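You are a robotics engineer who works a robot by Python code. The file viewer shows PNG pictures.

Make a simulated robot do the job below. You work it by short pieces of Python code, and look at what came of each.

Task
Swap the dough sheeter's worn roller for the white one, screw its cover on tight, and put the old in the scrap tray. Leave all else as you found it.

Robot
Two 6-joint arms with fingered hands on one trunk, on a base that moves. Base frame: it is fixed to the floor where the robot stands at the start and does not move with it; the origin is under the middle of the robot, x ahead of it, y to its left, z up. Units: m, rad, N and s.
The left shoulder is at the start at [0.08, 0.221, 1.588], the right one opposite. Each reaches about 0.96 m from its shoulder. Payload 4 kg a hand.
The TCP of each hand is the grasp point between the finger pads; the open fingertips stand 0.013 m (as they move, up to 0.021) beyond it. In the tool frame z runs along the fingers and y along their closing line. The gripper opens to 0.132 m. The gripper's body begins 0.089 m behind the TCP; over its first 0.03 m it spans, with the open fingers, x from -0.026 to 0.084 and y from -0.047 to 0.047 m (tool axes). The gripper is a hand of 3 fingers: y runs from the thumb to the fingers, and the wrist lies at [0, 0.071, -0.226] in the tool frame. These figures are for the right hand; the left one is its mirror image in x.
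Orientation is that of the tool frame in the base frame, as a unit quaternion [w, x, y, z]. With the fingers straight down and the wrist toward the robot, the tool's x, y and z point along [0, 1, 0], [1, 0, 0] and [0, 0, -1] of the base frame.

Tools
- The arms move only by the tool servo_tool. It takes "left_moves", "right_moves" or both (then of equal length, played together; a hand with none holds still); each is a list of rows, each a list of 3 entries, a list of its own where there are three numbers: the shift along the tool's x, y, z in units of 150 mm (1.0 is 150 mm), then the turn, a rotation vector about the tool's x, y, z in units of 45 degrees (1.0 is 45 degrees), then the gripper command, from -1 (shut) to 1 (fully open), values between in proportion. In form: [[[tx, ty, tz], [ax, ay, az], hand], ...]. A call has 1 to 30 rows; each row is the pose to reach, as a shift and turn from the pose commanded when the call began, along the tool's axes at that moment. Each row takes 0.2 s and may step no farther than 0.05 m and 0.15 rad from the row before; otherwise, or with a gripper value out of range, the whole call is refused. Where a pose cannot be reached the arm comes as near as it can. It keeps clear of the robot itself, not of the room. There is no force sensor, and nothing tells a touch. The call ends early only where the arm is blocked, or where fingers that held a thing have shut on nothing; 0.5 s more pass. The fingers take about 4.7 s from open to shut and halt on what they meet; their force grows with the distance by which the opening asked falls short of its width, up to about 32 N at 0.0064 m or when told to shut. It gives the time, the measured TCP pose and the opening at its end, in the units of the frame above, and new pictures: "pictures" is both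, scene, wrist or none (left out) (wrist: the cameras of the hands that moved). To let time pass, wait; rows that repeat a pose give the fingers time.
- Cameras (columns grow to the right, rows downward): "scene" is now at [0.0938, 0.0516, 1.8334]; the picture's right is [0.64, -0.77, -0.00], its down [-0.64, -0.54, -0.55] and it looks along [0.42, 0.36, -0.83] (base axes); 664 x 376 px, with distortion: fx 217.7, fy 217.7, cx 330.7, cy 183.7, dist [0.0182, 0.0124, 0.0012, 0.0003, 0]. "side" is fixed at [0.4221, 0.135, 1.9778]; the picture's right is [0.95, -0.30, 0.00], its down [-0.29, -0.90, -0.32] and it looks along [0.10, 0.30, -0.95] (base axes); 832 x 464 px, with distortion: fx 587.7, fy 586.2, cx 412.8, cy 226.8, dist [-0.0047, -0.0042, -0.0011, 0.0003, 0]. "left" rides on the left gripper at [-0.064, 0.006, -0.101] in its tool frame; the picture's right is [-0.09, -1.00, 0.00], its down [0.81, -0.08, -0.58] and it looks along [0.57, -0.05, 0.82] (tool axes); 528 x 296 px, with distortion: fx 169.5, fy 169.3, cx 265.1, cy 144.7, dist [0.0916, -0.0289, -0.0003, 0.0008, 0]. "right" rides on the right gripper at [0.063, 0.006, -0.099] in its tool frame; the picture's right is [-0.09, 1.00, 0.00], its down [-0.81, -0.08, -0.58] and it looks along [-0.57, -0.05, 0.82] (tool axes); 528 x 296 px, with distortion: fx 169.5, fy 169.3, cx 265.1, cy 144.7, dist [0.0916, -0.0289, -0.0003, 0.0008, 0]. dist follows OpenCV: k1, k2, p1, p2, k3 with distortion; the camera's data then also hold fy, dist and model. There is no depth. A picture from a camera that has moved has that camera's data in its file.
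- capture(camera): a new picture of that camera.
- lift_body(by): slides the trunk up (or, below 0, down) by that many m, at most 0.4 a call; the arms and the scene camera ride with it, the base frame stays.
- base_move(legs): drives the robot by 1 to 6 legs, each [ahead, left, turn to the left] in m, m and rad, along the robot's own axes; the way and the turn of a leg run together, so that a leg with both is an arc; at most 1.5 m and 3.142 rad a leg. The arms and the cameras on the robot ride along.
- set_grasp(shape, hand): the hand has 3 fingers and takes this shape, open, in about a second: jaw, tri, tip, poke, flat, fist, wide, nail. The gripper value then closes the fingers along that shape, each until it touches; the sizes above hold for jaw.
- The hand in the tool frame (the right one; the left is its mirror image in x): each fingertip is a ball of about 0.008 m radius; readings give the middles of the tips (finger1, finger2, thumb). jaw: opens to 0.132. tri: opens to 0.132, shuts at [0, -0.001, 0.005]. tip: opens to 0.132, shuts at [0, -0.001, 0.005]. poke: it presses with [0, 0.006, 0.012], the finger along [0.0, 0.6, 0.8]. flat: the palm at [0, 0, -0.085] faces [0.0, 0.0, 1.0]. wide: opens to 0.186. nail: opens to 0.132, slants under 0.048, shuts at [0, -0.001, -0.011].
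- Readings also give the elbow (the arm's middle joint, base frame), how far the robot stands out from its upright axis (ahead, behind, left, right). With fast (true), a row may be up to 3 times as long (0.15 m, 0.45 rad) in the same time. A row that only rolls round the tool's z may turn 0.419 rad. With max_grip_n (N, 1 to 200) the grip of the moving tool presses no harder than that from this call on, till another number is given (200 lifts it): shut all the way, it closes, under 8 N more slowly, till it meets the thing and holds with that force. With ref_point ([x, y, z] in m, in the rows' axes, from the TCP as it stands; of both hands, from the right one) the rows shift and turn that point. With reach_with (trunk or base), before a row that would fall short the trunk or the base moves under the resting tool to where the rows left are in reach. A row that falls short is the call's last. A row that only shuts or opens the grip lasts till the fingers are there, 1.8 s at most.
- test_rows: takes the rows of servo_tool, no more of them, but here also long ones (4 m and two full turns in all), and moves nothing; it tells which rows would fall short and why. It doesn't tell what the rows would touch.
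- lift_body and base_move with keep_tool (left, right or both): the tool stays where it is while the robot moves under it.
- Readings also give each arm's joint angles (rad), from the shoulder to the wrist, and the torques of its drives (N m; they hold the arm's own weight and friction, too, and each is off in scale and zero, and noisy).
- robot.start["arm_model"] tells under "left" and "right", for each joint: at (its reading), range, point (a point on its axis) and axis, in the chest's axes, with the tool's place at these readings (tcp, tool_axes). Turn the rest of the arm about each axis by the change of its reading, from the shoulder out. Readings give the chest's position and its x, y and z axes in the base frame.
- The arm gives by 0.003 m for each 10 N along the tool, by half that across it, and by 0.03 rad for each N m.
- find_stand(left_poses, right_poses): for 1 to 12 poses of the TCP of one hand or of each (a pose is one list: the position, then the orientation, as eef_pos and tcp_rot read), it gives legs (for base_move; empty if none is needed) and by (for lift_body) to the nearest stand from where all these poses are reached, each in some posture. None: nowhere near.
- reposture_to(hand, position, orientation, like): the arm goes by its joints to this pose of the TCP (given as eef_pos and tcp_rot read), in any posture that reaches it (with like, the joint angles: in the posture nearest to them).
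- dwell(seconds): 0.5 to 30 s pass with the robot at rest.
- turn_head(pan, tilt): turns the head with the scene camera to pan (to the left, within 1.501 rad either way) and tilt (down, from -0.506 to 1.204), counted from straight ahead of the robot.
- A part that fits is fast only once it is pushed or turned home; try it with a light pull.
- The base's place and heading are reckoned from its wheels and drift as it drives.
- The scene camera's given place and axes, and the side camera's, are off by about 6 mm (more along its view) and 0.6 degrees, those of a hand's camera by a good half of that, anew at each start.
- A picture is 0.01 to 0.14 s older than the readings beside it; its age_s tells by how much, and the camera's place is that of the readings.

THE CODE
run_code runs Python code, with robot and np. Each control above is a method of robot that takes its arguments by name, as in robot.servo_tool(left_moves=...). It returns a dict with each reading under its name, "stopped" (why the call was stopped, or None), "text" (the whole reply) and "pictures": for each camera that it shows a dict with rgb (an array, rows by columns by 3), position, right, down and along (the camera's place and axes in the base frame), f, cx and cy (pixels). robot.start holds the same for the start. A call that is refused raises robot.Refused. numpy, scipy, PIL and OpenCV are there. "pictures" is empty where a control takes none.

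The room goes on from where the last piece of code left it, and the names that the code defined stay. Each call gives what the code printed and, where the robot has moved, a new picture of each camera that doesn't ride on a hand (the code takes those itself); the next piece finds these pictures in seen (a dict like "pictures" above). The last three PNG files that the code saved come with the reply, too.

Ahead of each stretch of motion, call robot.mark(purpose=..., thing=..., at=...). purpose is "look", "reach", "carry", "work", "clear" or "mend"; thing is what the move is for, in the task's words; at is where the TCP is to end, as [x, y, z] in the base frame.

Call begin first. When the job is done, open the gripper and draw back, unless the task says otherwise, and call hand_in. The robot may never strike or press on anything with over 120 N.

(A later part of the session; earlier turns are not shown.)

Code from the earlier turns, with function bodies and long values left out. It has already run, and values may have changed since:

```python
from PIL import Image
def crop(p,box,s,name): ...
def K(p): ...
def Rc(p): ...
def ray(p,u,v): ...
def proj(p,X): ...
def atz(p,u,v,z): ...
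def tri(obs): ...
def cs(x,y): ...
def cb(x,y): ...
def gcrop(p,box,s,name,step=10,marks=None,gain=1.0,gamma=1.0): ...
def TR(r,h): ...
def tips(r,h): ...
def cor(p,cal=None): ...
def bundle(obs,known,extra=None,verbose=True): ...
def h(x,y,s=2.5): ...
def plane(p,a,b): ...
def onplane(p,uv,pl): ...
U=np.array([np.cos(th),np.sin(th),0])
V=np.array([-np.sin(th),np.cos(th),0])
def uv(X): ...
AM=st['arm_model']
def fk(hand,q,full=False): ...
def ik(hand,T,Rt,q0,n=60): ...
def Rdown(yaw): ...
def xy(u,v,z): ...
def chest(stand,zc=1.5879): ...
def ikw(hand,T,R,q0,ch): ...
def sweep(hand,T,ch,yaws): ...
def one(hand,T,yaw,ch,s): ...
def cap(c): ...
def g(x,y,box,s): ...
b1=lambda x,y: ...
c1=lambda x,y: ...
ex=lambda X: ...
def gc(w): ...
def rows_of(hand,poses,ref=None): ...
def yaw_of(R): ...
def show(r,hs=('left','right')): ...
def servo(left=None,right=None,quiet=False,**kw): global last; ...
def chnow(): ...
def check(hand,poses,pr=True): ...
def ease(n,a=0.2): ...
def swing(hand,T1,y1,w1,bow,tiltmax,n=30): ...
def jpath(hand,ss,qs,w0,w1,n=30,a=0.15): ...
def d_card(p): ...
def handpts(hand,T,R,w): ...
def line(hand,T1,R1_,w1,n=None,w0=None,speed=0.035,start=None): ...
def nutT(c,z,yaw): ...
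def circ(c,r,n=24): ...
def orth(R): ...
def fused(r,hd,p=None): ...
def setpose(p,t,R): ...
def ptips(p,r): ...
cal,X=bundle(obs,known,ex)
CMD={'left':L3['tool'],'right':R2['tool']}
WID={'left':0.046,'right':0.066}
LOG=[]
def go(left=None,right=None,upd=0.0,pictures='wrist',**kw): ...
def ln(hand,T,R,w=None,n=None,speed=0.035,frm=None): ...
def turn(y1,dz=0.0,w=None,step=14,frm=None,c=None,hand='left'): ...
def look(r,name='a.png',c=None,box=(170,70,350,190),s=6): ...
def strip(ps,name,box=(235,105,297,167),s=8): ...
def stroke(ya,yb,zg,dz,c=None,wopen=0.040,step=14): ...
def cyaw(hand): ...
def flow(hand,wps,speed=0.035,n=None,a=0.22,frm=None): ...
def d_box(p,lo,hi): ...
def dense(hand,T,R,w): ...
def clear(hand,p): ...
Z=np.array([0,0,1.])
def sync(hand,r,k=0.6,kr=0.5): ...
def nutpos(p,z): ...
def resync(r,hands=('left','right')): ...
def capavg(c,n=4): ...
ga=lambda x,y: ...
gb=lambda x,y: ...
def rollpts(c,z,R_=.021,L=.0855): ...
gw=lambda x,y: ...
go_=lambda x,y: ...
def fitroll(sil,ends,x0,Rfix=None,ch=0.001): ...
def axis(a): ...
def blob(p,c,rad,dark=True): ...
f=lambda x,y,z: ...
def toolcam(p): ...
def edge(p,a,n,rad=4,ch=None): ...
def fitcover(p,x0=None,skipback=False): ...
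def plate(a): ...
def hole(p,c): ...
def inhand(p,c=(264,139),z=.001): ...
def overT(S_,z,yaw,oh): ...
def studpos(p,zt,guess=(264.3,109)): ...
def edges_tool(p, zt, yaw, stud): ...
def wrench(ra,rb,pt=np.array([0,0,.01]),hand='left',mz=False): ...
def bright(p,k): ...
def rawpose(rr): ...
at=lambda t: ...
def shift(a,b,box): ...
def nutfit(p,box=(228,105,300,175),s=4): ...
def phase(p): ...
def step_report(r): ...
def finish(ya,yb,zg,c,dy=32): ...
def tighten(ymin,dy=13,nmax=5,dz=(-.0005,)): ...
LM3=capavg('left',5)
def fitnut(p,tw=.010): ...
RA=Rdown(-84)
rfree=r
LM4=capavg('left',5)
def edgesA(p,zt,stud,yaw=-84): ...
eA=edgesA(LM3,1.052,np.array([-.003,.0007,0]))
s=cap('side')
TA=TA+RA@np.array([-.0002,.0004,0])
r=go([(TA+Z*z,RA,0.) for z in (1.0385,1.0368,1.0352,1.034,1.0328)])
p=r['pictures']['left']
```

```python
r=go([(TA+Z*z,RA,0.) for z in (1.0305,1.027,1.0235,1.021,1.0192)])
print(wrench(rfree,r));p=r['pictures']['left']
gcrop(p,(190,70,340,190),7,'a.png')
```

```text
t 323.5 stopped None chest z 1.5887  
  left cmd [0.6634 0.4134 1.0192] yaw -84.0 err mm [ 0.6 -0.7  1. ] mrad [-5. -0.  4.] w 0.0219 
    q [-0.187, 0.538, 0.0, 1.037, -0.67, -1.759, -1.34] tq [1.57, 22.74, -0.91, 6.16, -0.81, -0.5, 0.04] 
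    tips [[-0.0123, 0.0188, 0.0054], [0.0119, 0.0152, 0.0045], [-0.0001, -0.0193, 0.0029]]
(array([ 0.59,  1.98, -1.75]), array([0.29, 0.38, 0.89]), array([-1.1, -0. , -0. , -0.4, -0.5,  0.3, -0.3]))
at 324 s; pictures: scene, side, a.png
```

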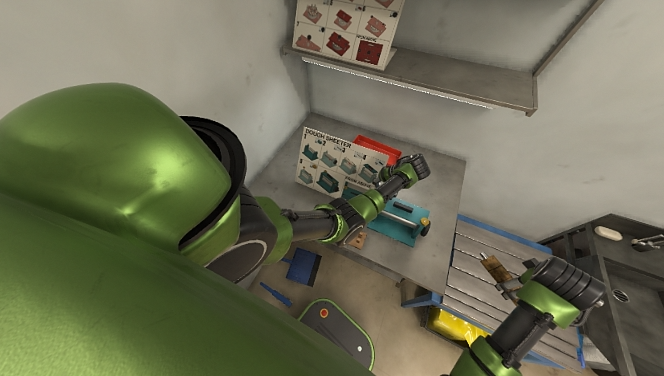

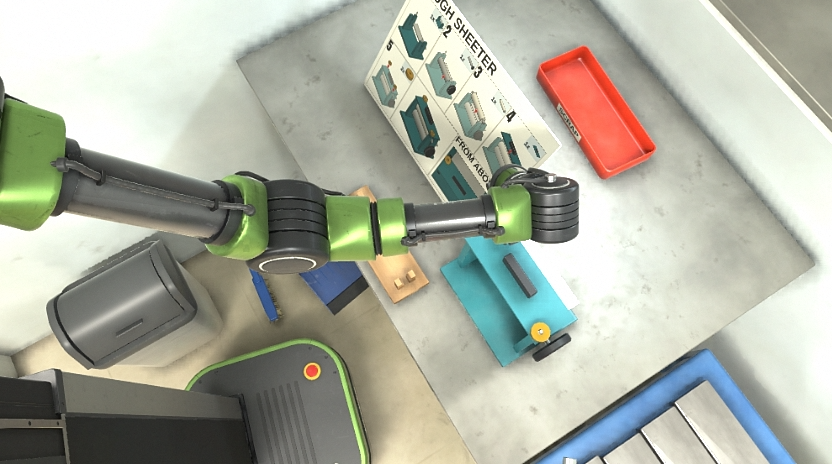

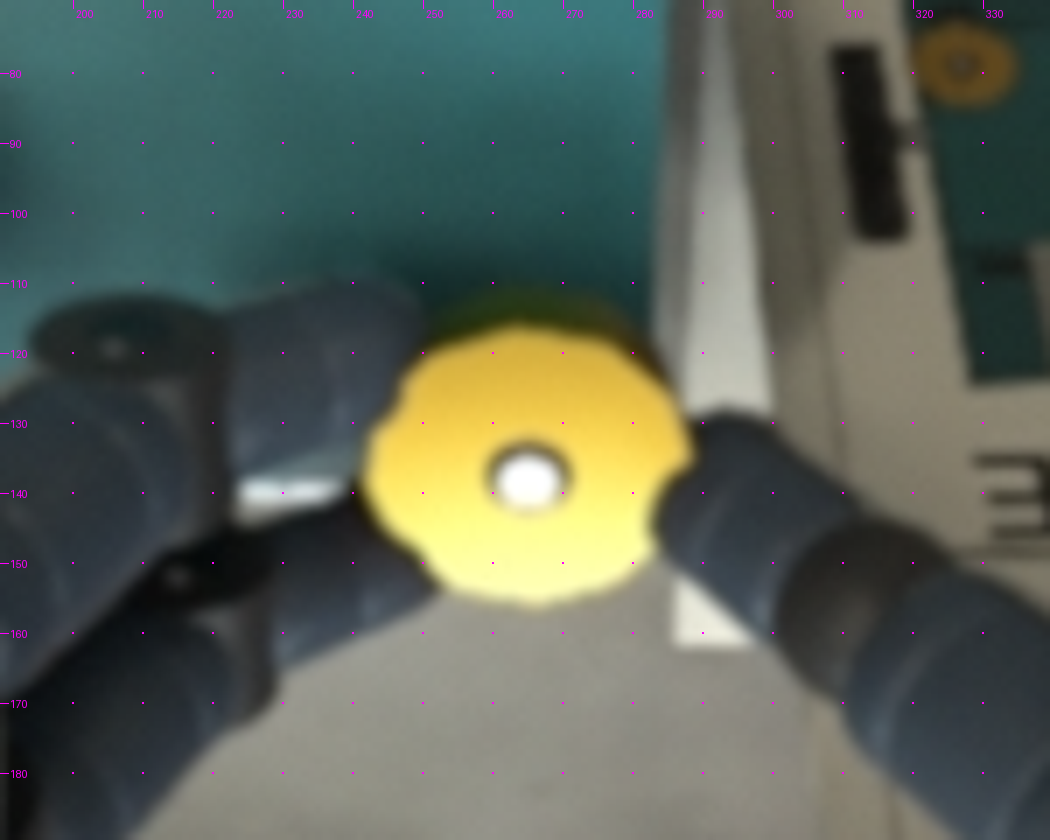

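```python
OFF=np.array([-.0008,.0009,0]);cA=np.array([.6624,.4120]);qs=[p]
robot.mark(purpose="work",thing="far cover nut: screw on clockwise",at=[.6624,.412,1.017])
r=go(turn(-171,dz=-.0018,step=10,c=cA));step_report(r);totA=87
gcrop(qs[-1],(190,70,340,190),7,'a.png')
```

```text
t 326.3 stopped None chest z 1.5868  
  left cmd [0.6634 0.4114 1.0174] yaw -171.0 err mm [-0.2 -1.3  2.4] mrad [2. 8. 6.] w 0.022 
    q [-0.106, 0.281, 0.0, 1.424, -0.199, -1.038, -2.831] tq [3.07, 19.19, -0.96, 5.65, -1.17, 0.64, -0.56] 
    tips [[-0.0123, 0.0188, 0.0054], [0.0119, 0.0152, 0.0045], [-0.0001, -0.0193, 0.0029]]
   >> yaw -171 phase (np.float64(22.1), np.float64(0.2)) stud 2.37 yaw err 6
at 326 s; pictures: scene, side, a.png
```

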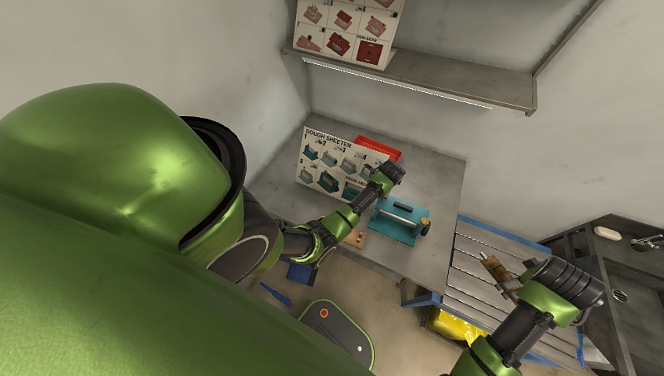

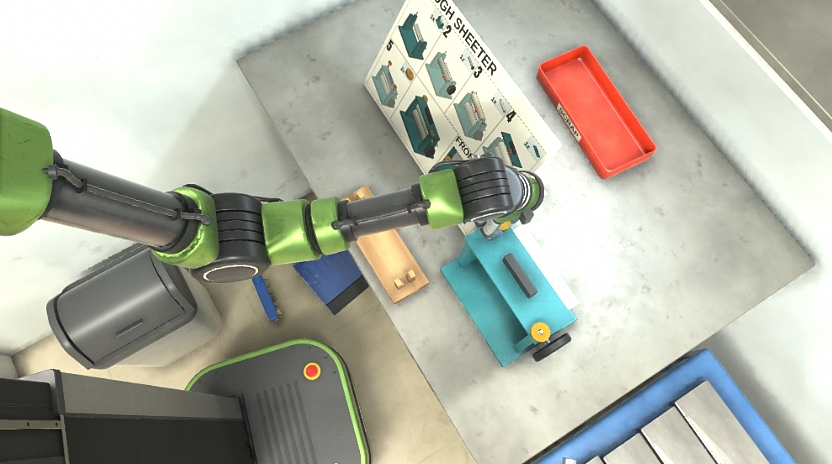

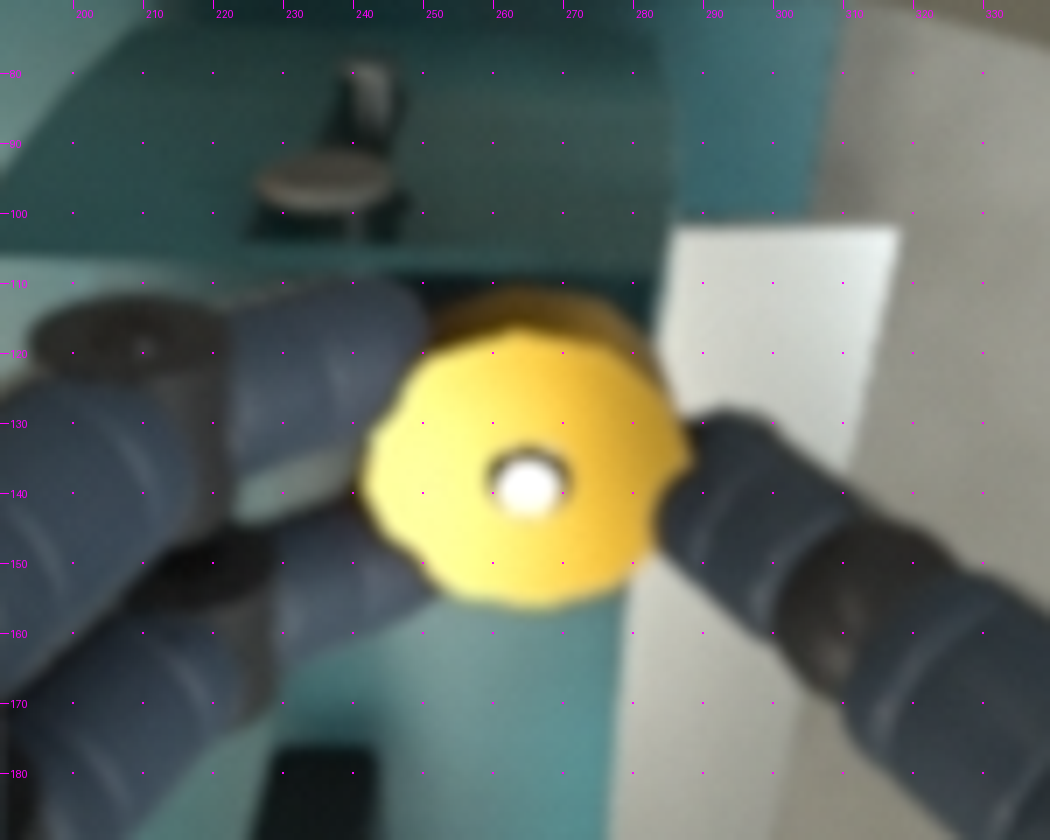

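```python
OFF=np.array([0,.0007,0]);cA=np.array([.6620,.4117]);zg=1.0190
for k in range(2):
    r=go(stroke(-51,-171,zg,-.0006,c=cA,step=18));step_report(r);totA+=120;zg-=.00042
    if r['stopped']:break
strip(qs[-3:],'a.png',s=6)
```

```text
t 332.5 stopped None chest z 1.5876  
  left cmd [0.6627 0.4118 1.0184] yaw -171.0 err mm [ 0.3 -0.8  0.1] mrad [ 5. -1. -1.] w 0.0242 
    q [-0.105, 0.272, 0.0, 1.435, -0.199, -1.03, -2.84] tq [2.48, 20.58, -0.61, 8.41, -0.72, 0.59, -0.3] 
    tips [[-0.0114, 0.0182, 0.0048], [0.0124, 0.0164, 0.0051], [-0.0001, -0.0193, 0.0029]]
   >> yaw -171 phase (np.float64(20.4), np.float64(0.13)) stud 2.76 yaw err -1
t 338.8 stopped None chest z 1.5875  
  left cmd [0.6627 0.4118 1.018 ] yaw -171.0 err mm [ 0.4 -0.9  0.2] mrad [-1.  3.  2.] w 0.0234 
    q [-0.103, 0.272, 0.0, 1.433, -0.194, -1.033, -2.838] tq [2.89, 20.41, -0.99, 8.49, -1.2, 0.29, -0.66] 
    tips [[-0.0114, 0.0182, 0.0048], [0.0117, 0.0175, 0.005], [-0.0009, -0.0211, 0.0033]]
   >> yaw -171 phase (np.float64(20.4), np.float64(0.16)) stud 3.07 yaw err 2
at 339 s; pictures: scene, side, a.png
```

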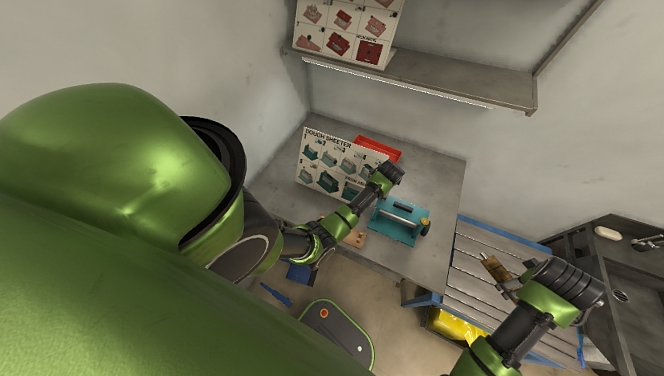

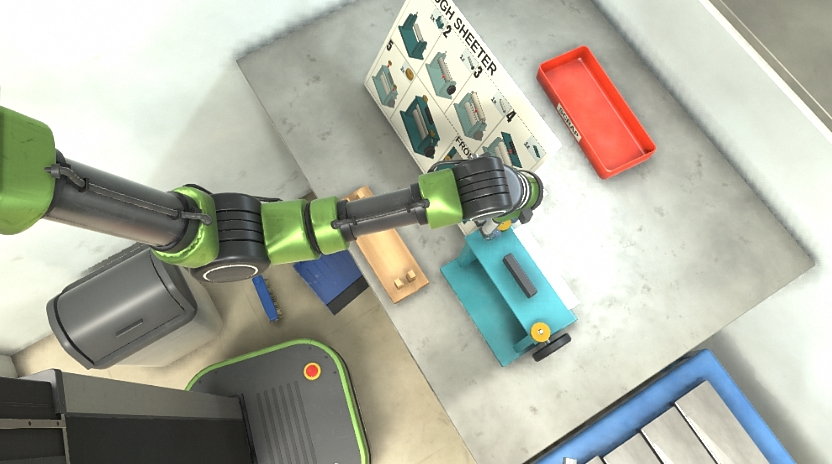

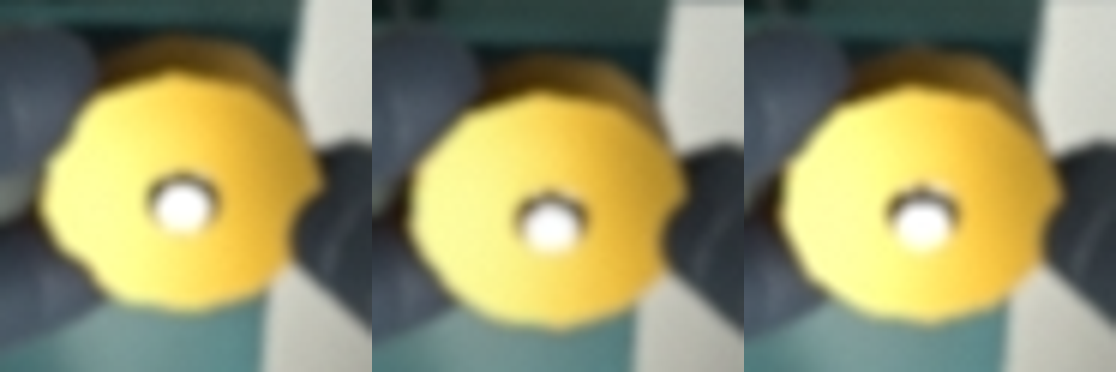

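```python
cA=np.array([.6621,.4115])
for k in range(6):
    r=go(stroke(-51,-171,max(zg,1.017),-.0005,c=cA,step=18));ph,ye=step_report(r);totA+=120;zg-=.00042
    c_,s_=nutfit(qs[-1])
    if r['stopped'] or ye>.012 or (s_-c_)[1]>5.1 or r['left_grip_width']<.019:break
print(totA);strip(qs[-4:],'a.png',s=5)
```

```text
t 345.1 stopped None chest z 1.5875  
  left cmd [0.6628 0.4116 1.0177] yaw -171.0 err mm [-1.3 -1.7 -0.2] mrad [ 4.  4. -3.] w 0.0237 
    q [-0.105, 0.272, 0.0, 1.433, -0.195, -1.033, -2.841] tq [2.66, 21.12, -1.22, 8.66, -1.13, 0.58, -0.6] 
    tips [[-0.0119, 0.0188, 0.0054], [0.0123, 0.0165, 0.005], [-0.0009, -0.0211, 0.0033]]
   >> yaw -171 phase (np.float64(19.0), np.float64(0.12)) stud 3.52 yaw err -3
t 351.4 stopped None chest z 1.5876  
  left cmd [0.6628 0.4116 1.0172] yaw -171.0 err mm [-0.3  0.3 -0.3] mrad [-4. -0.  0.] w 0.0224 
    q [-0.101, 0.272, 0.0, 1.429, -0.188, -1.026, -2.841] tq [1.6, 20.55, -1.0, 8.34, -0.64, 0.61, -0.27] 
    tips [[-0.0123, 0.0172, 0.005], [0.0117, 0.0185, 0.0049], [0.0004, -0.019, 0.0028]]
   >> yaw -171 phase (np.float64(20.3), np.float64(0.12)) stud 3.82 yaw err 0
t 357.5 stopped None chest z 1.5873  
  left cmd [0.6628 0.4116 1.0168] yaw -171.0 err mm [ 0.5  0.7 -0.1] mrad [-1.  3.  2.] w 0.0235 
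    q [-0.101, 0.274, 0.0, 1.429, -0.194, -1.03, -2.838] tq [0.68, 22.36, -1.01, 9.12, -0.33, 0.68, -0.03] 
    tips [[-0.0123, 0.0172, 0.005], [0.0117, 0.0185, 0.0049], [-0.0001, -0.0204, 0.0035]]
   >> yaw -171 phase (np.float64(22.0), np.float64(0.15)) stud 4.1 yaw err 2
t 363.8 stopped None chest z 1.5868  
  left cmd [0.6628 0.4116 1.0165] yaw -171.0 err mm [-0.5 -0.9  0.2] mrad [1. 7. 5.] w 0.0246 
    q [-0.105, 0.276, 0.0, 1.426, -0.199, -1.033, -2.833] tq [2.35, 20.82, -1.0, 8.16, -0.86, 0.6, -0.4] 
    tips [[-0.0117, 0.0192, 0.0038], [0.0127, 0.0166, 0.004], [-0.0001, -0.0204, 0.0035]]
   >> yaw -171 phase (np.float64(21.9), np.float64(0.16)) stud 4.58 yaw err 5
t 370.0 stopped None chest z 1.5885  
  left cmd [0.6628 0.4116 1.0165] yaw -171.0 err mm [-0.1 -1.2 -0.8] mrad [0. 2. 3.] w 0.0245 
    q [-0.105, 0.271, 0.0, 1.429, -0.195, -1.028, -2.834] tq [1.99, 22.74, -1.08, 9.92, -0.74, 0.49, -0.28] 
    tips [[-0.0126, 0.0183, 0.0035], [0.0121, 0.0174, 0.0054], [-0.0005, -0.0184, 0.0036]]
   >> yaw -171 phase (np.float64(22.0), np.float64(0.1)) stud 4.87 yaw err 3
t 376.3 stopped None chest z 1.5872  
  left cmd [0.6628 0.4116 1.0165] yaw -171.0 err mm [-0.7 -0.6 -0.2] mrad [-6.  4. -1.] w 0.0235 
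    q [-0.099, 0.276, 0.0, 1.426, -0.187, -1.03, -2.843] tq [0.21, 21.43, -1.19, 8.11, -0.35, 0.89, -0.01] 
    tips [[-0.0122, 0.0169, 0.0051], [0.0123, 0.0173, 0.0058], [-0.0001, -0.0206, 0.0028]]
   >> yaw -171 phase (np.float64(24.4), np.float64(0.14)) stud 5.12 yaw err -1
1047
at 376 s; pictures: scene, side, a.png
```

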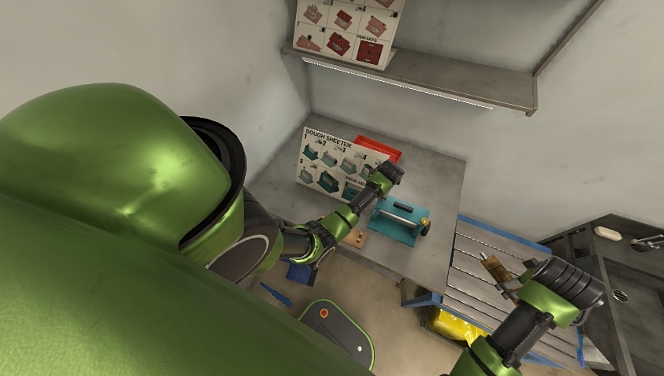

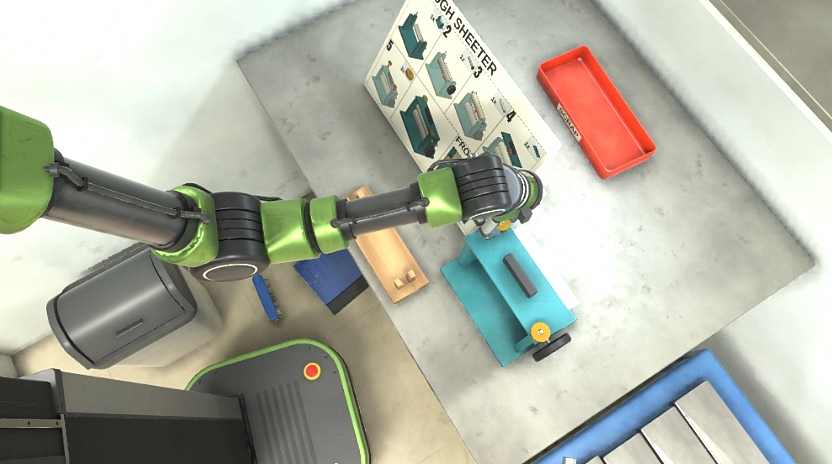

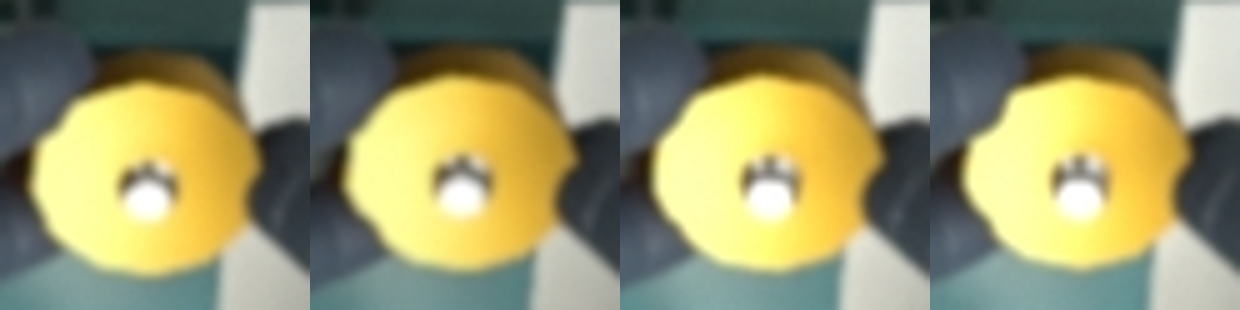

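```python
res=finish(-51,-171,1.0170,cA,dy=40);print(res,cyaw('left'))
strip(qs[-4:],'a.png',s=5)
```

```text
t 381.2 stopped None chest z 1.5879  
  left cmd [0.6617 0.412  1.017 ] yaw -51.0 err mm [-0.2  1.9 -0.2] mrad [-4.  8.  1.] w 0.0221 
    q [-0.152, 0.677, 0.0, 0.787, -0.483, -1.976, -0.815] tq [-1.33, 27.31, -1.22, 6.35, -0.16, -0.6, 0.04] 
    tips [[-0.0122, 0.0189, 0.0058], [0.0121, 0.0157, 0.0054], [-0.0001, -0.0206, 0.0028]]
   >> yaw -51 phase (np.float64(22.3), np.float64(0.22)) stud 4.76 yaw err 1
t 382.8 stopped None chest z 1.5884  
  left cmd [0.6621 0.4122 1.0169] yaw -91.0 err mm [ 1.2  0.6 -0.4] mrad [-4. -0.  7.] w 0.0219 
    q [-0.194, 0.504, 0.0, 1.08, -0.688, -1.696, -1.435] tq [-1.37, 23.41, -0.68, 7.07, -0.59, -0.78, -0.36] 
    tips [[-0.0122, 0.0189, 0.0058], [0.0121, 0.0157, 0.0054], [-0.0001, -0.0206, 0.0028]]
   >> yaw -91 phase (np.float64(22.3), np.float64(0.17)) stud 5.35 yaw err 7
t 384.3 stopped None chest z 1.5882  
  left cmd [0.6626 0.412  1.0168] yaw -131.0 err mm [ 1.2 -1.4 -0.7] mrad [-4.  7.  7.] w 0.0219 
    q [-0.18, 0.361, 0.0, 1.304, -0.606, -1.319, -2.049] tq [1.98, 20.52, -0.64, 7.66, -1.14, -0.27, -0.51] 
    tips [[-0.0122, 0.0189, 0.0058], [0.0113, 0.0151, 0.0041], [-0.0001, -0.0206, 0.0028]]
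   >> yaw -131 phase (np.float64(19.9), np.float64(0.19)) stud 5.72 yaw err 7
t 385.9 stopped None chest z 1.5883  
  left cmd [0.6628 0.4116 1.0167] yaw -171.0 err mm [ 0.2 -2.7 -0. ] mrad [-7.  4. 15.] w 0.0225 
    q [-0.106, 0.274, 0.0, 1.428, -0.201, -1.033, -2.815] tq [3.42, 18.04, -1.03, 7.95, -1.25, 0.08, -1.12] 
    tips [[-0.0128, 0.0192, 0.0052], [0.0119, 0.0128, 0.0041], [-0.0001, -0.0206, 0.0028]]
   >> yaw -171 phase (np.float64(3.1), np.float64(0.15)) stud 5.54 yaw err 15
True -171.0
at 386 s; pictures: scene, side, a.png
```

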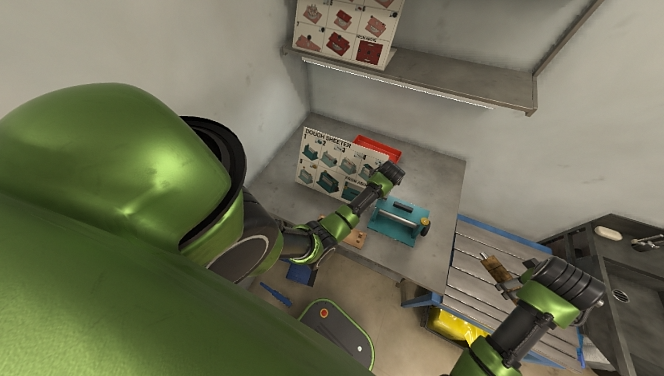

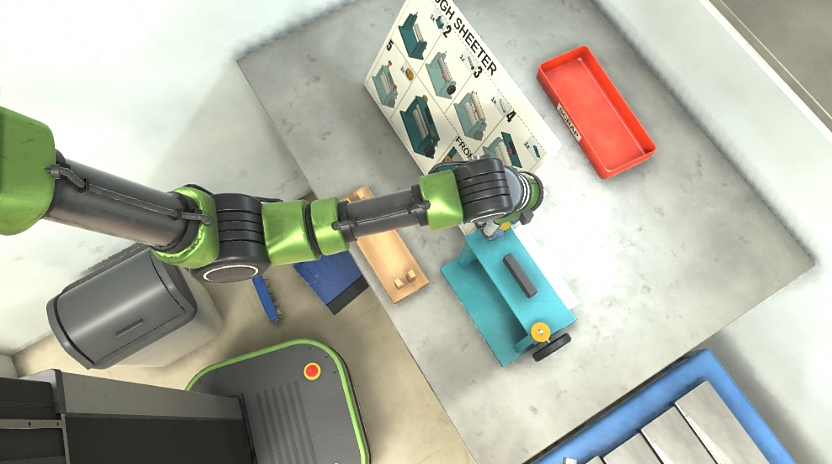

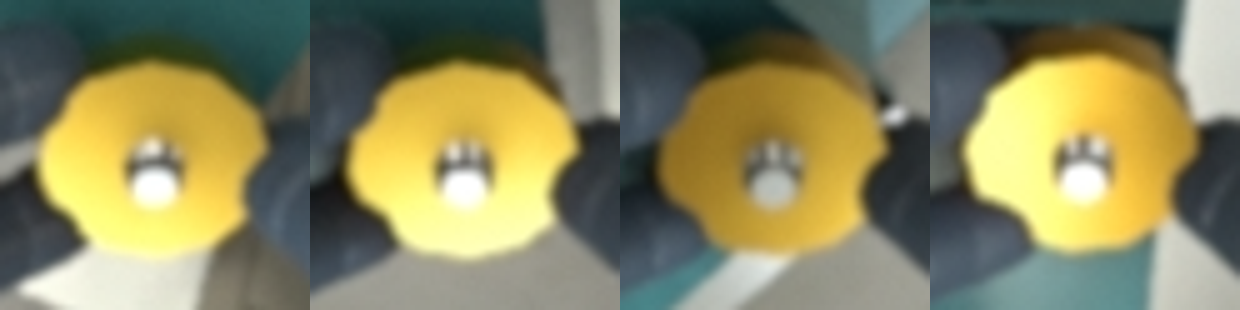

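```python
T,R,w=(*CMD['left'],WID['left']);pp=[(T,R,.040)];pp+=turn(-110,dz=1.0170-T[2],step=21,frm=pp[-1],c=np.array([.6626,.4116]));pp+=[(pp[-1][0],pp[-1][1],0.0)]
r=go(pp);step_report(r)
res=tighten(-171,nmax=4);print(res)
strip(qs[-4:],'a.png',s=5)
```

```text
t 390.0 stopped None chest z 1.5877  
  left cmd [0.6628 0.4123 1.017 ] yaw -110.0 err mm [-0.2  0.2  0.9] mrad [-2.  6.  1.] w 0.0231 
    q [-0.194, 0.433, 0.0, 1.196, -0.688, -1.52, -1.728] tq [-0.36, 22.04, -1.14, 7.05, -0.44, -0.26, -0.04] 
    tips [[-0.0128, 0.0192, 0.0052], [0.0119, 0.0176, 0.0056], [0.0002, -0.0186, 0.0033]]
   >> yaw -110 phase (np.float64(1.8), np.float64(0.22)) stud 5.08 yaw err 1
t 391.2 stopped None chest z 1.5878  
  left cmd [0.663  0.4122 1.0165] yaw -123.0 err mm [0.5 1.  0.9] mrad [-3.  3. 11.] w 0.0231 
    q [-0.187, 0.387, 0.0, 1.265, -0.649, -1.396, -1.915] tq [-0.1, 20.44, -1.34, 6.88, -0.48, -0.33, -0.61] 
    tips [[-0.0128, 0.0192, 0.0052], [0.0126, 0.0172, 0.0053], [0.0006, -0.0182, 0.0026]]
   >> yaw -123 phase (np.float64(23.3), np.float64(0.18)) stud 5.56 yaw err 11
   >> slip 8.5 of 13
t 392.4 stopped None chest z 1.5876  
  left cmd [0.6631 0.4121 1.0165] yaw -136.0 err mm [2.6 0.1 0.8] mrad [-2. -3. 19.] w 0.0231 
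    q [-0.175, 0.344, 0.0, 1.328, -0.583, -1.274, -2.117] tq [-0.12, 17.46, -0.96, 6.59, -0.55, -0.45, -0.95] 
    tips [[-0.0119, 0.0217, 0.005], [0.0118, 0.0163, 0.0055], [0.0006, -0.0182, 0.0026]]
   >> yaw -136 phase (np.float64(16.4), np.float64(0.12)) stud 5.4 yaw err 19
   >> slip 6.9 of 13
t 393.7 stopped None chest z 1.5879  
  left cmd [0.6632 0.412  1.0165] yaw -149.0 err mm [ 3.  -1.6  0.7] mrad [-5.  1. 16.] w 0.0231 
    q [-0.152, 0.316, 0.0, 1.372, -0.469, -1.164, -2.358] tq [1.64, 17.39, -1.26, 6.46, -1.0, -0.5, -1.06] 
    tips [[-0.0119, 0.0217, 0.005], [0.0118, 0.0163, 0.0055], [0.0006, -0.0182, 0.0026]]
   >> yaw -149 phase (np.float64(13.7), np.float64(0.08)) stud 5.29 yaw err 16
   >> slip 2.7 of 13
t 394.9 stopped None chest z 1.5878  
  left cmd [0.6633 0.4118 1.0165] yaw -162.0 err mm [ 2.5 -5.4  1.4] mrad [-3. -3. 10.] w 0.0222 
    q [-0.131, 0.288, 0.0, 1.41, -0.325, -1.066, -2.62] tq [6.21, 16.78, -1.01, 7.05, -2.14, -0.61, -1.55] 
    tips [[-0.0116, 0.0219, 0.005], [0.0114, 0.011, 0.0028], [-0.0002, -0.0169, 0.002]]
   >> yaw -162 phase (np.float64(23.4), np.float64(0.31)) stud 5.58 yaw err 10
   >> slip 20.3 of 13
True
at 395 s; pictures: scene, side, a.png
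```

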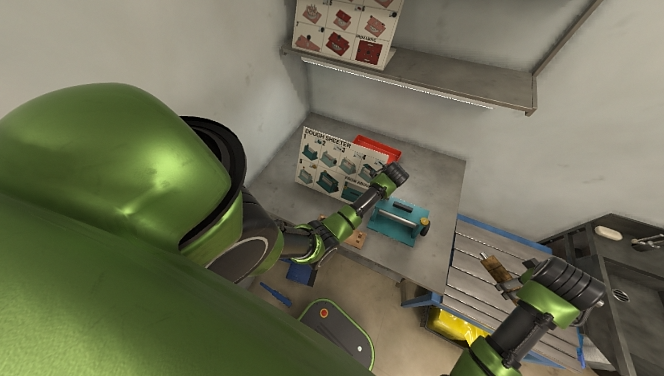

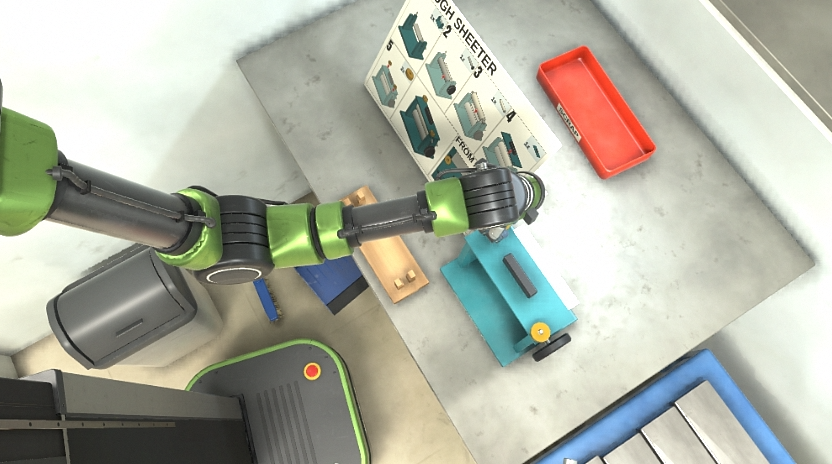

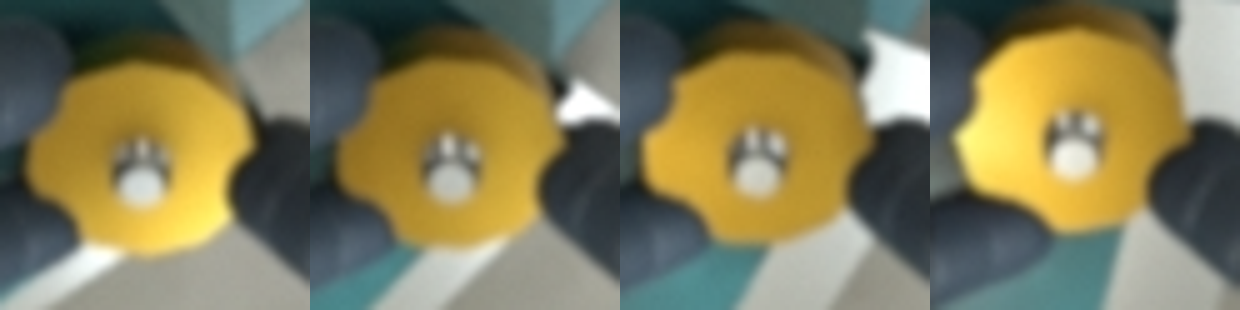

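```python
T,R,w=(*CMD['left'],WID['left']);pp=[(T,R,.040)];pp+=turn(-105,dz=1.0166-T[2],step=21,frm=pp[-1],c=np.array([.6622,.4119]));pp+=[(pp[-1][0],pp[-1][1],0.0)]
r=go(pp);step_report(r)
res=tighten(-160,dy=20,nmax=2,dz=(-.0002,));print(res)
strip(qs[-3:],'a.png',s=6)
```

```text
t 398.9 stopped None chest z 1.5879  
  left cmd [0.6624 0.4126 1.0166] yaw -105.0 err mm [-0.6  0.9  0.3] mrad [-2.  4.  5.] w 0.0249 
    q [-0.195, 0.449, 0.0, 1.168, -0.693, -1.566, -1.648] tq [-1.53, 26.68, -0.48, 8.02, -0.58, 0.11, 0.28] 
    tips [[-0.0124, 0.018, 0.0056], [0.0122, 0.0185, 0.0053], [-0.0002, -0.0193, 0.0034]]
   >> yaw -105 phase (np.float64(24.4), np.float64(0.15)) stud 5.18 yaw err 5
t 400.2 stopped None chest z 1.5884  
  left cmd [0.6626 0.4125 1.0164] yaw -125.0 err mm [ 1.8 -1.8  0.4] mrad [-4.  4. 14.] w 0.0243 
    q [-0.187, 0.384, 0.0, 1.272, -0.641, -1.379, -1.943] tq [0.09, 21.0, -1.19, 7.8, -0.88, -0.54, -0.72] 
    tips [[-0.0116, 0.0209, 0.0053], [0.0121, 0.0151, 0.0039], [0.0006, -0.0183, 0.001]]
   >> yaw -125 phase (np.float64(0.4), np.float64(0.12)) stud 5.59 yaw err 14
   >> slip -6.0 of 20
t 401.6 stopped None chest z 1.588  
  left cmd [0.6628 0.4123 1.0164] yaw -145.0 err mm [ 3.9 -3.7  0.5] mrad [-4.  1. 17.] w 0.0245 
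    q [-0.162, 0.325, 0.0, 1.358, -0.51, -1.196, -2.279] tq [2.6, 18.53, -0.93, 7.78, -1.37, -0.64, -1.29] 
    tips [[-0.0119, 0.0222, 0.0045], [0.0119, 0.0132, 0.0036], [0.0006, -0.0183, 0.001]]
   >> yaw -145 phase (np.float64(17.5), np.float64(0.09)) stud 4.81 yaw err 17
   >> slip 12.9 of 20
False
at 402 s; pictures: scene, side, a.png
```

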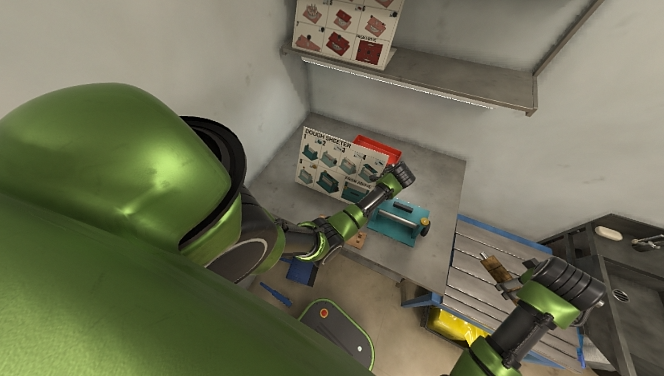

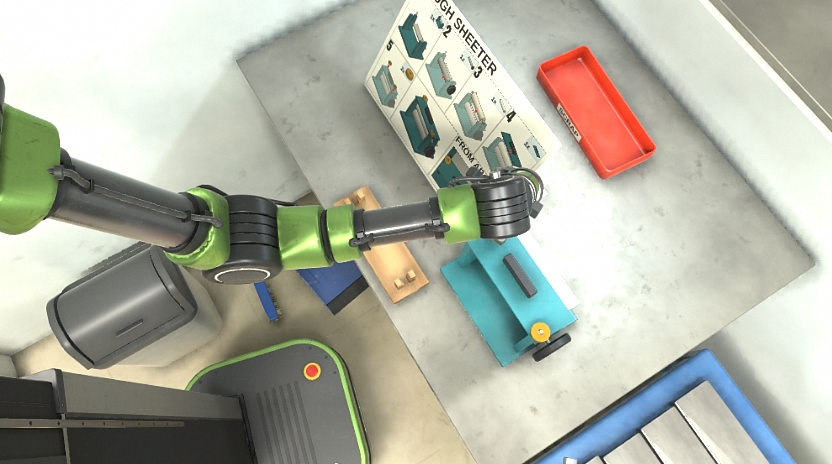

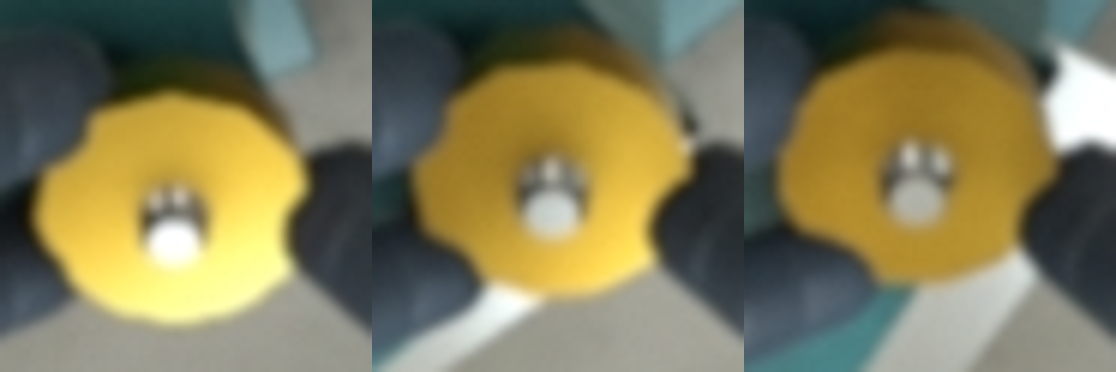

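```python
last=LOG[-1]
m=AM['right']
for k in m: print(k,m[k])
s=capavg('side');sc=capavg('scene')
gcrop(s,(520,30,680,190),6,'a.png');gcrop(sc,(260,30,560,330),3.5,'b.png',step=20,gain=1.3)
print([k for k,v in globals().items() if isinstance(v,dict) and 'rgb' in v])
print({k:uv(v).round(3) for k,v in X.items()})
```

```text
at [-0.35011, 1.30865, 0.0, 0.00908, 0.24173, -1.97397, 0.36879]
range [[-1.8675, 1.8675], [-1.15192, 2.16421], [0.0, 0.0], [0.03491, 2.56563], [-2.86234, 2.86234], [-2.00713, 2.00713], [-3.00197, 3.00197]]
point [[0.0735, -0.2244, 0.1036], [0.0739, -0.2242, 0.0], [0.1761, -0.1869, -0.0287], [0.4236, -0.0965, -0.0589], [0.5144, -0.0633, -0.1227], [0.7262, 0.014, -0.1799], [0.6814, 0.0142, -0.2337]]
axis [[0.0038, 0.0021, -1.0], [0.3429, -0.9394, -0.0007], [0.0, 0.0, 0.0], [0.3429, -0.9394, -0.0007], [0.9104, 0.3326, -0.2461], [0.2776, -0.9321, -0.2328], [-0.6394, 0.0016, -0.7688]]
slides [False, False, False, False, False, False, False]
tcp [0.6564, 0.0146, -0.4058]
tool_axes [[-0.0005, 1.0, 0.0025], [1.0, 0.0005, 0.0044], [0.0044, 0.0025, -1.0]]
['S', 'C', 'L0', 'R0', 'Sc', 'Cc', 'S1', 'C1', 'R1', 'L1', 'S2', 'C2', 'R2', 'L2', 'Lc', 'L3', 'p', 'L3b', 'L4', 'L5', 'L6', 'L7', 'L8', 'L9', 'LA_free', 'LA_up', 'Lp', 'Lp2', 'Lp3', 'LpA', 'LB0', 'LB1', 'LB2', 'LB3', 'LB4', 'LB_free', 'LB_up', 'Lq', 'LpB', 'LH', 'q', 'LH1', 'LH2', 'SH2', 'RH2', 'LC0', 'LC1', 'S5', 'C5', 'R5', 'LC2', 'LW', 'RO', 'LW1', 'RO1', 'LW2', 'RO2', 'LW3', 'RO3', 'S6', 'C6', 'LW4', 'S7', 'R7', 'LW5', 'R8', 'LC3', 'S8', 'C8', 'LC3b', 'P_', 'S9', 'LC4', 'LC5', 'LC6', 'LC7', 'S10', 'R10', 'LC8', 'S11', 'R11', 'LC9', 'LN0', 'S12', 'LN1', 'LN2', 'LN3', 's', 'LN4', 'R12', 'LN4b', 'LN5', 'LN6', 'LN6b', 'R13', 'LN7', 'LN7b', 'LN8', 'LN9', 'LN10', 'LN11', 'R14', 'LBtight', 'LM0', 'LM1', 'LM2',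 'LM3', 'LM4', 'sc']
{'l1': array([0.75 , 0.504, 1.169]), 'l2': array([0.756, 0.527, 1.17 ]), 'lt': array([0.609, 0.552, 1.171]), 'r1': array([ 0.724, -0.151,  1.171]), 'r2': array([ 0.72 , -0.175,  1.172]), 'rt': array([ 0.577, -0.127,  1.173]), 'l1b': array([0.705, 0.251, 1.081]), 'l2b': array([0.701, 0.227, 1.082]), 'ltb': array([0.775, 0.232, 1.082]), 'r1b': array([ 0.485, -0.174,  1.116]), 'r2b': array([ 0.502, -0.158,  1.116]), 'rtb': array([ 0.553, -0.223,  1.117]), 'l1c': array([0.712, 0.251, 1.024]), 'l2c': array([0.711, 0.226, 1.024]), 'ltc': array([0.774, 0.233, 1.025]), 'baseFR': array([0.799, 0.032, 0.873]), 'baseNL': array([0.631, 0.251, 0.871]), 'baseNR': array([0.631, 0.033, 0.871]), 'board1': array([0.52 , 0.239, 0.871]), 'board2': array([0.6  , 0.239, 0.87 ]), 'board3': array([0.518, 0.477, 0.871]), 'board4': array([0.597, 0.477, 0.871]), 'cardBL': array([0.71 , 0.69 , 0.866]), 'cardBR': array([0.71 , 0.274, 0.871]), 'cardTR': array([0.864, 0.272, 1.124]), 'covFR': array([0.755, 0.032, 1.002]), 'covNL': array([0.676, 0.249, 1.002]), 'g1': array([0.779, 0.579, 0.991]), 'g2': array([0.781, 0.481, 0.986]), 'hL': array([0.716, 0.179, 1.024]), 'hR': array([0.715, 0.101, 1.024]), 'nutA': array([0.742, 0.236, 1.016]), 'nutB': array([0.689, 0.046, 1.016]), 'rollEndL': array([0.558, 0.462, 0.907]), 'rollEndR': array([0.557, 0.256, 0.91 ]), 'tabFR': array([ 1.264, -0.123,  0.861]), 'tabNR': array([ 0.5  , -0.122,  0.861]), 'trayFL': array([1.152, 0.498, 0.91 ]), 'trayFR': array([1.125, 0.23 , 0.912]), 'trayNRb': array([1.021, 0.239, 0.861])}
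at 402 s; pictures: a.png, b.png
```

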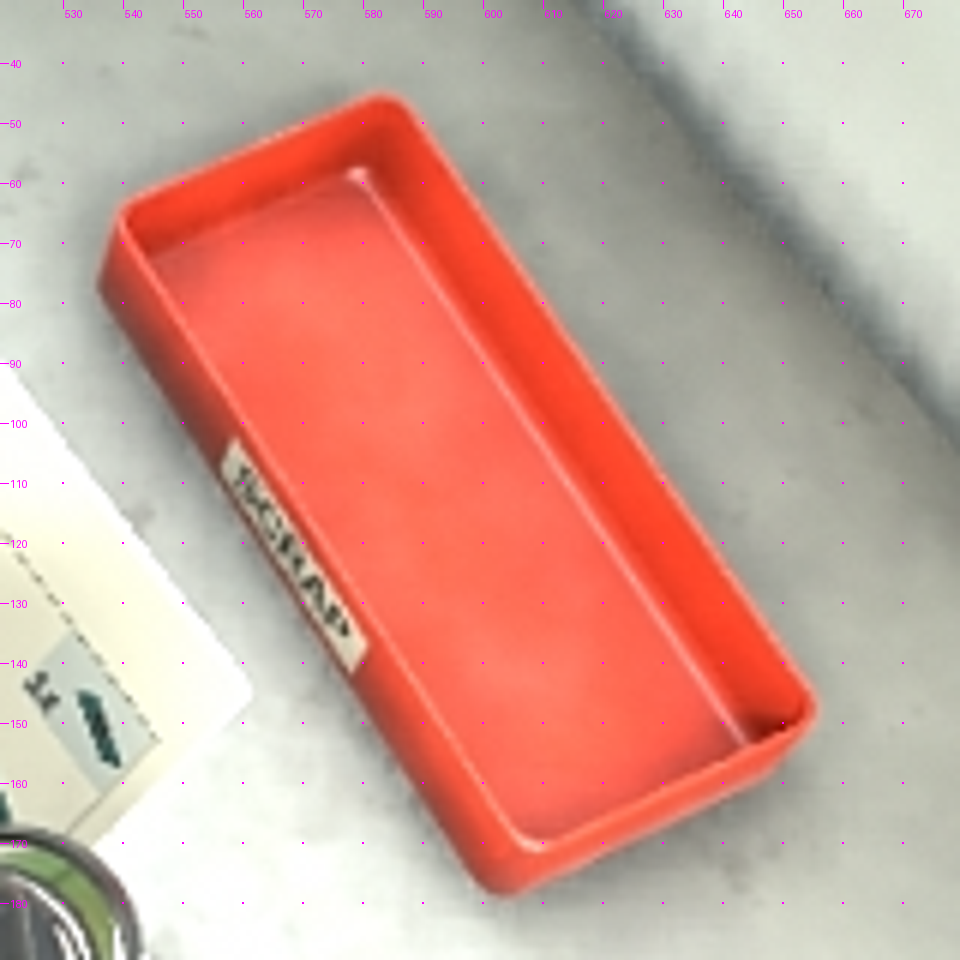

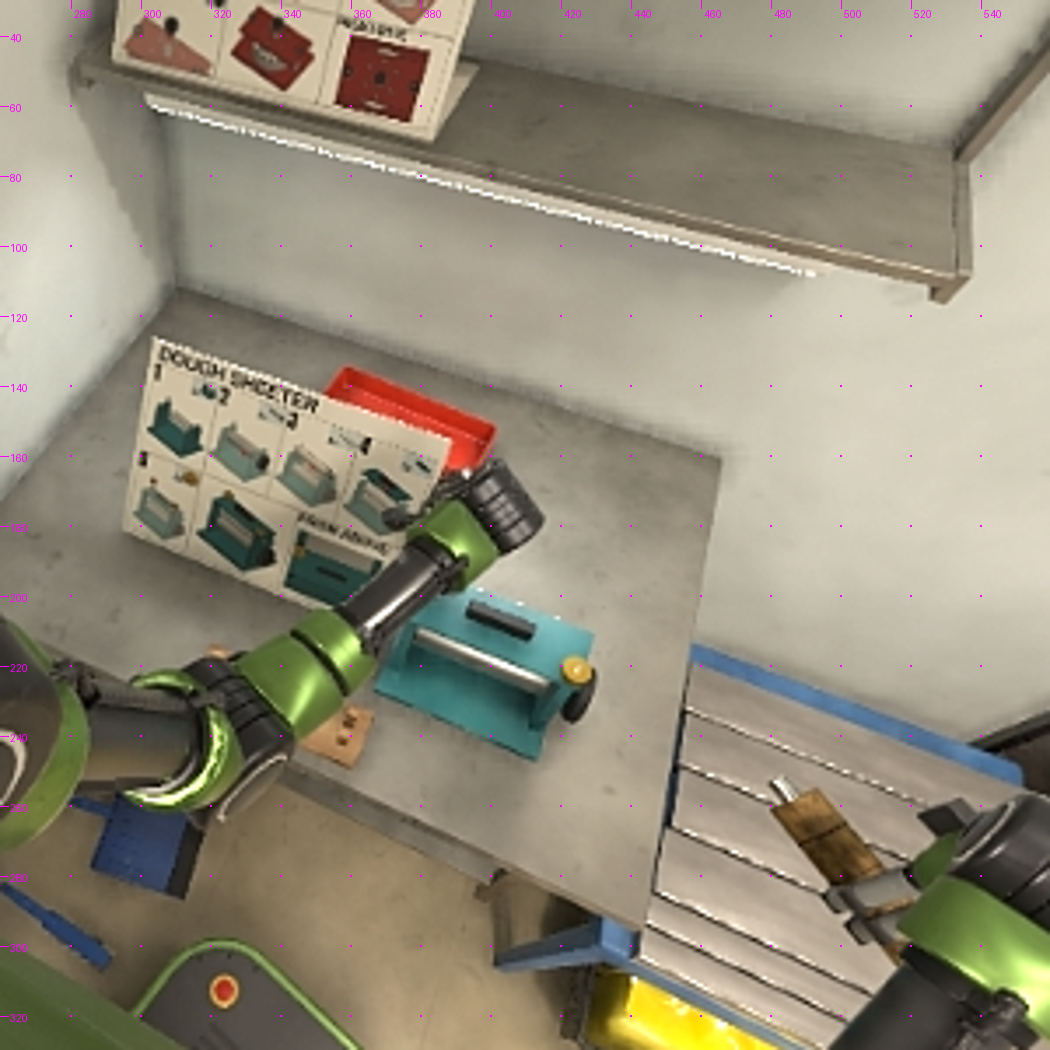

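```python
rr=capavg('right');ll=capavg('left')
gcrop(rr,(0,0,528,296),2.5,'a.png',step=40,gain=1.3)
gcrop(sc,(240,220,480,376),5,'b.png',step=20,gain=1.5)
gcrop(s,(0,180,520,464),2.5,'c.png',step=40)
q=cor(sc)
for n,px,z in(('blue foot',(402,305),0),('table foot',(398,284),0),('dustpan',(311,286),0),('dustpan2',(320,257),0),('brush',(290,305),0)): print(n,uv(atz(q,*px,z)).round(3))
print(uv(sc['position']))
```

```text
blue foot [ 0.565 -0.175  0.   ]
table foot [ 0.69  -0.112  0.   ]
dustpan [0.388 0.486 0.   ]
dustpan2 [0.611 0.522 0.   ]
brush [0.212 0.565 0.   ]
[0.1888 0.2361 1.8338]
at 402 s; pictures: a.png, b.png, c.png
```

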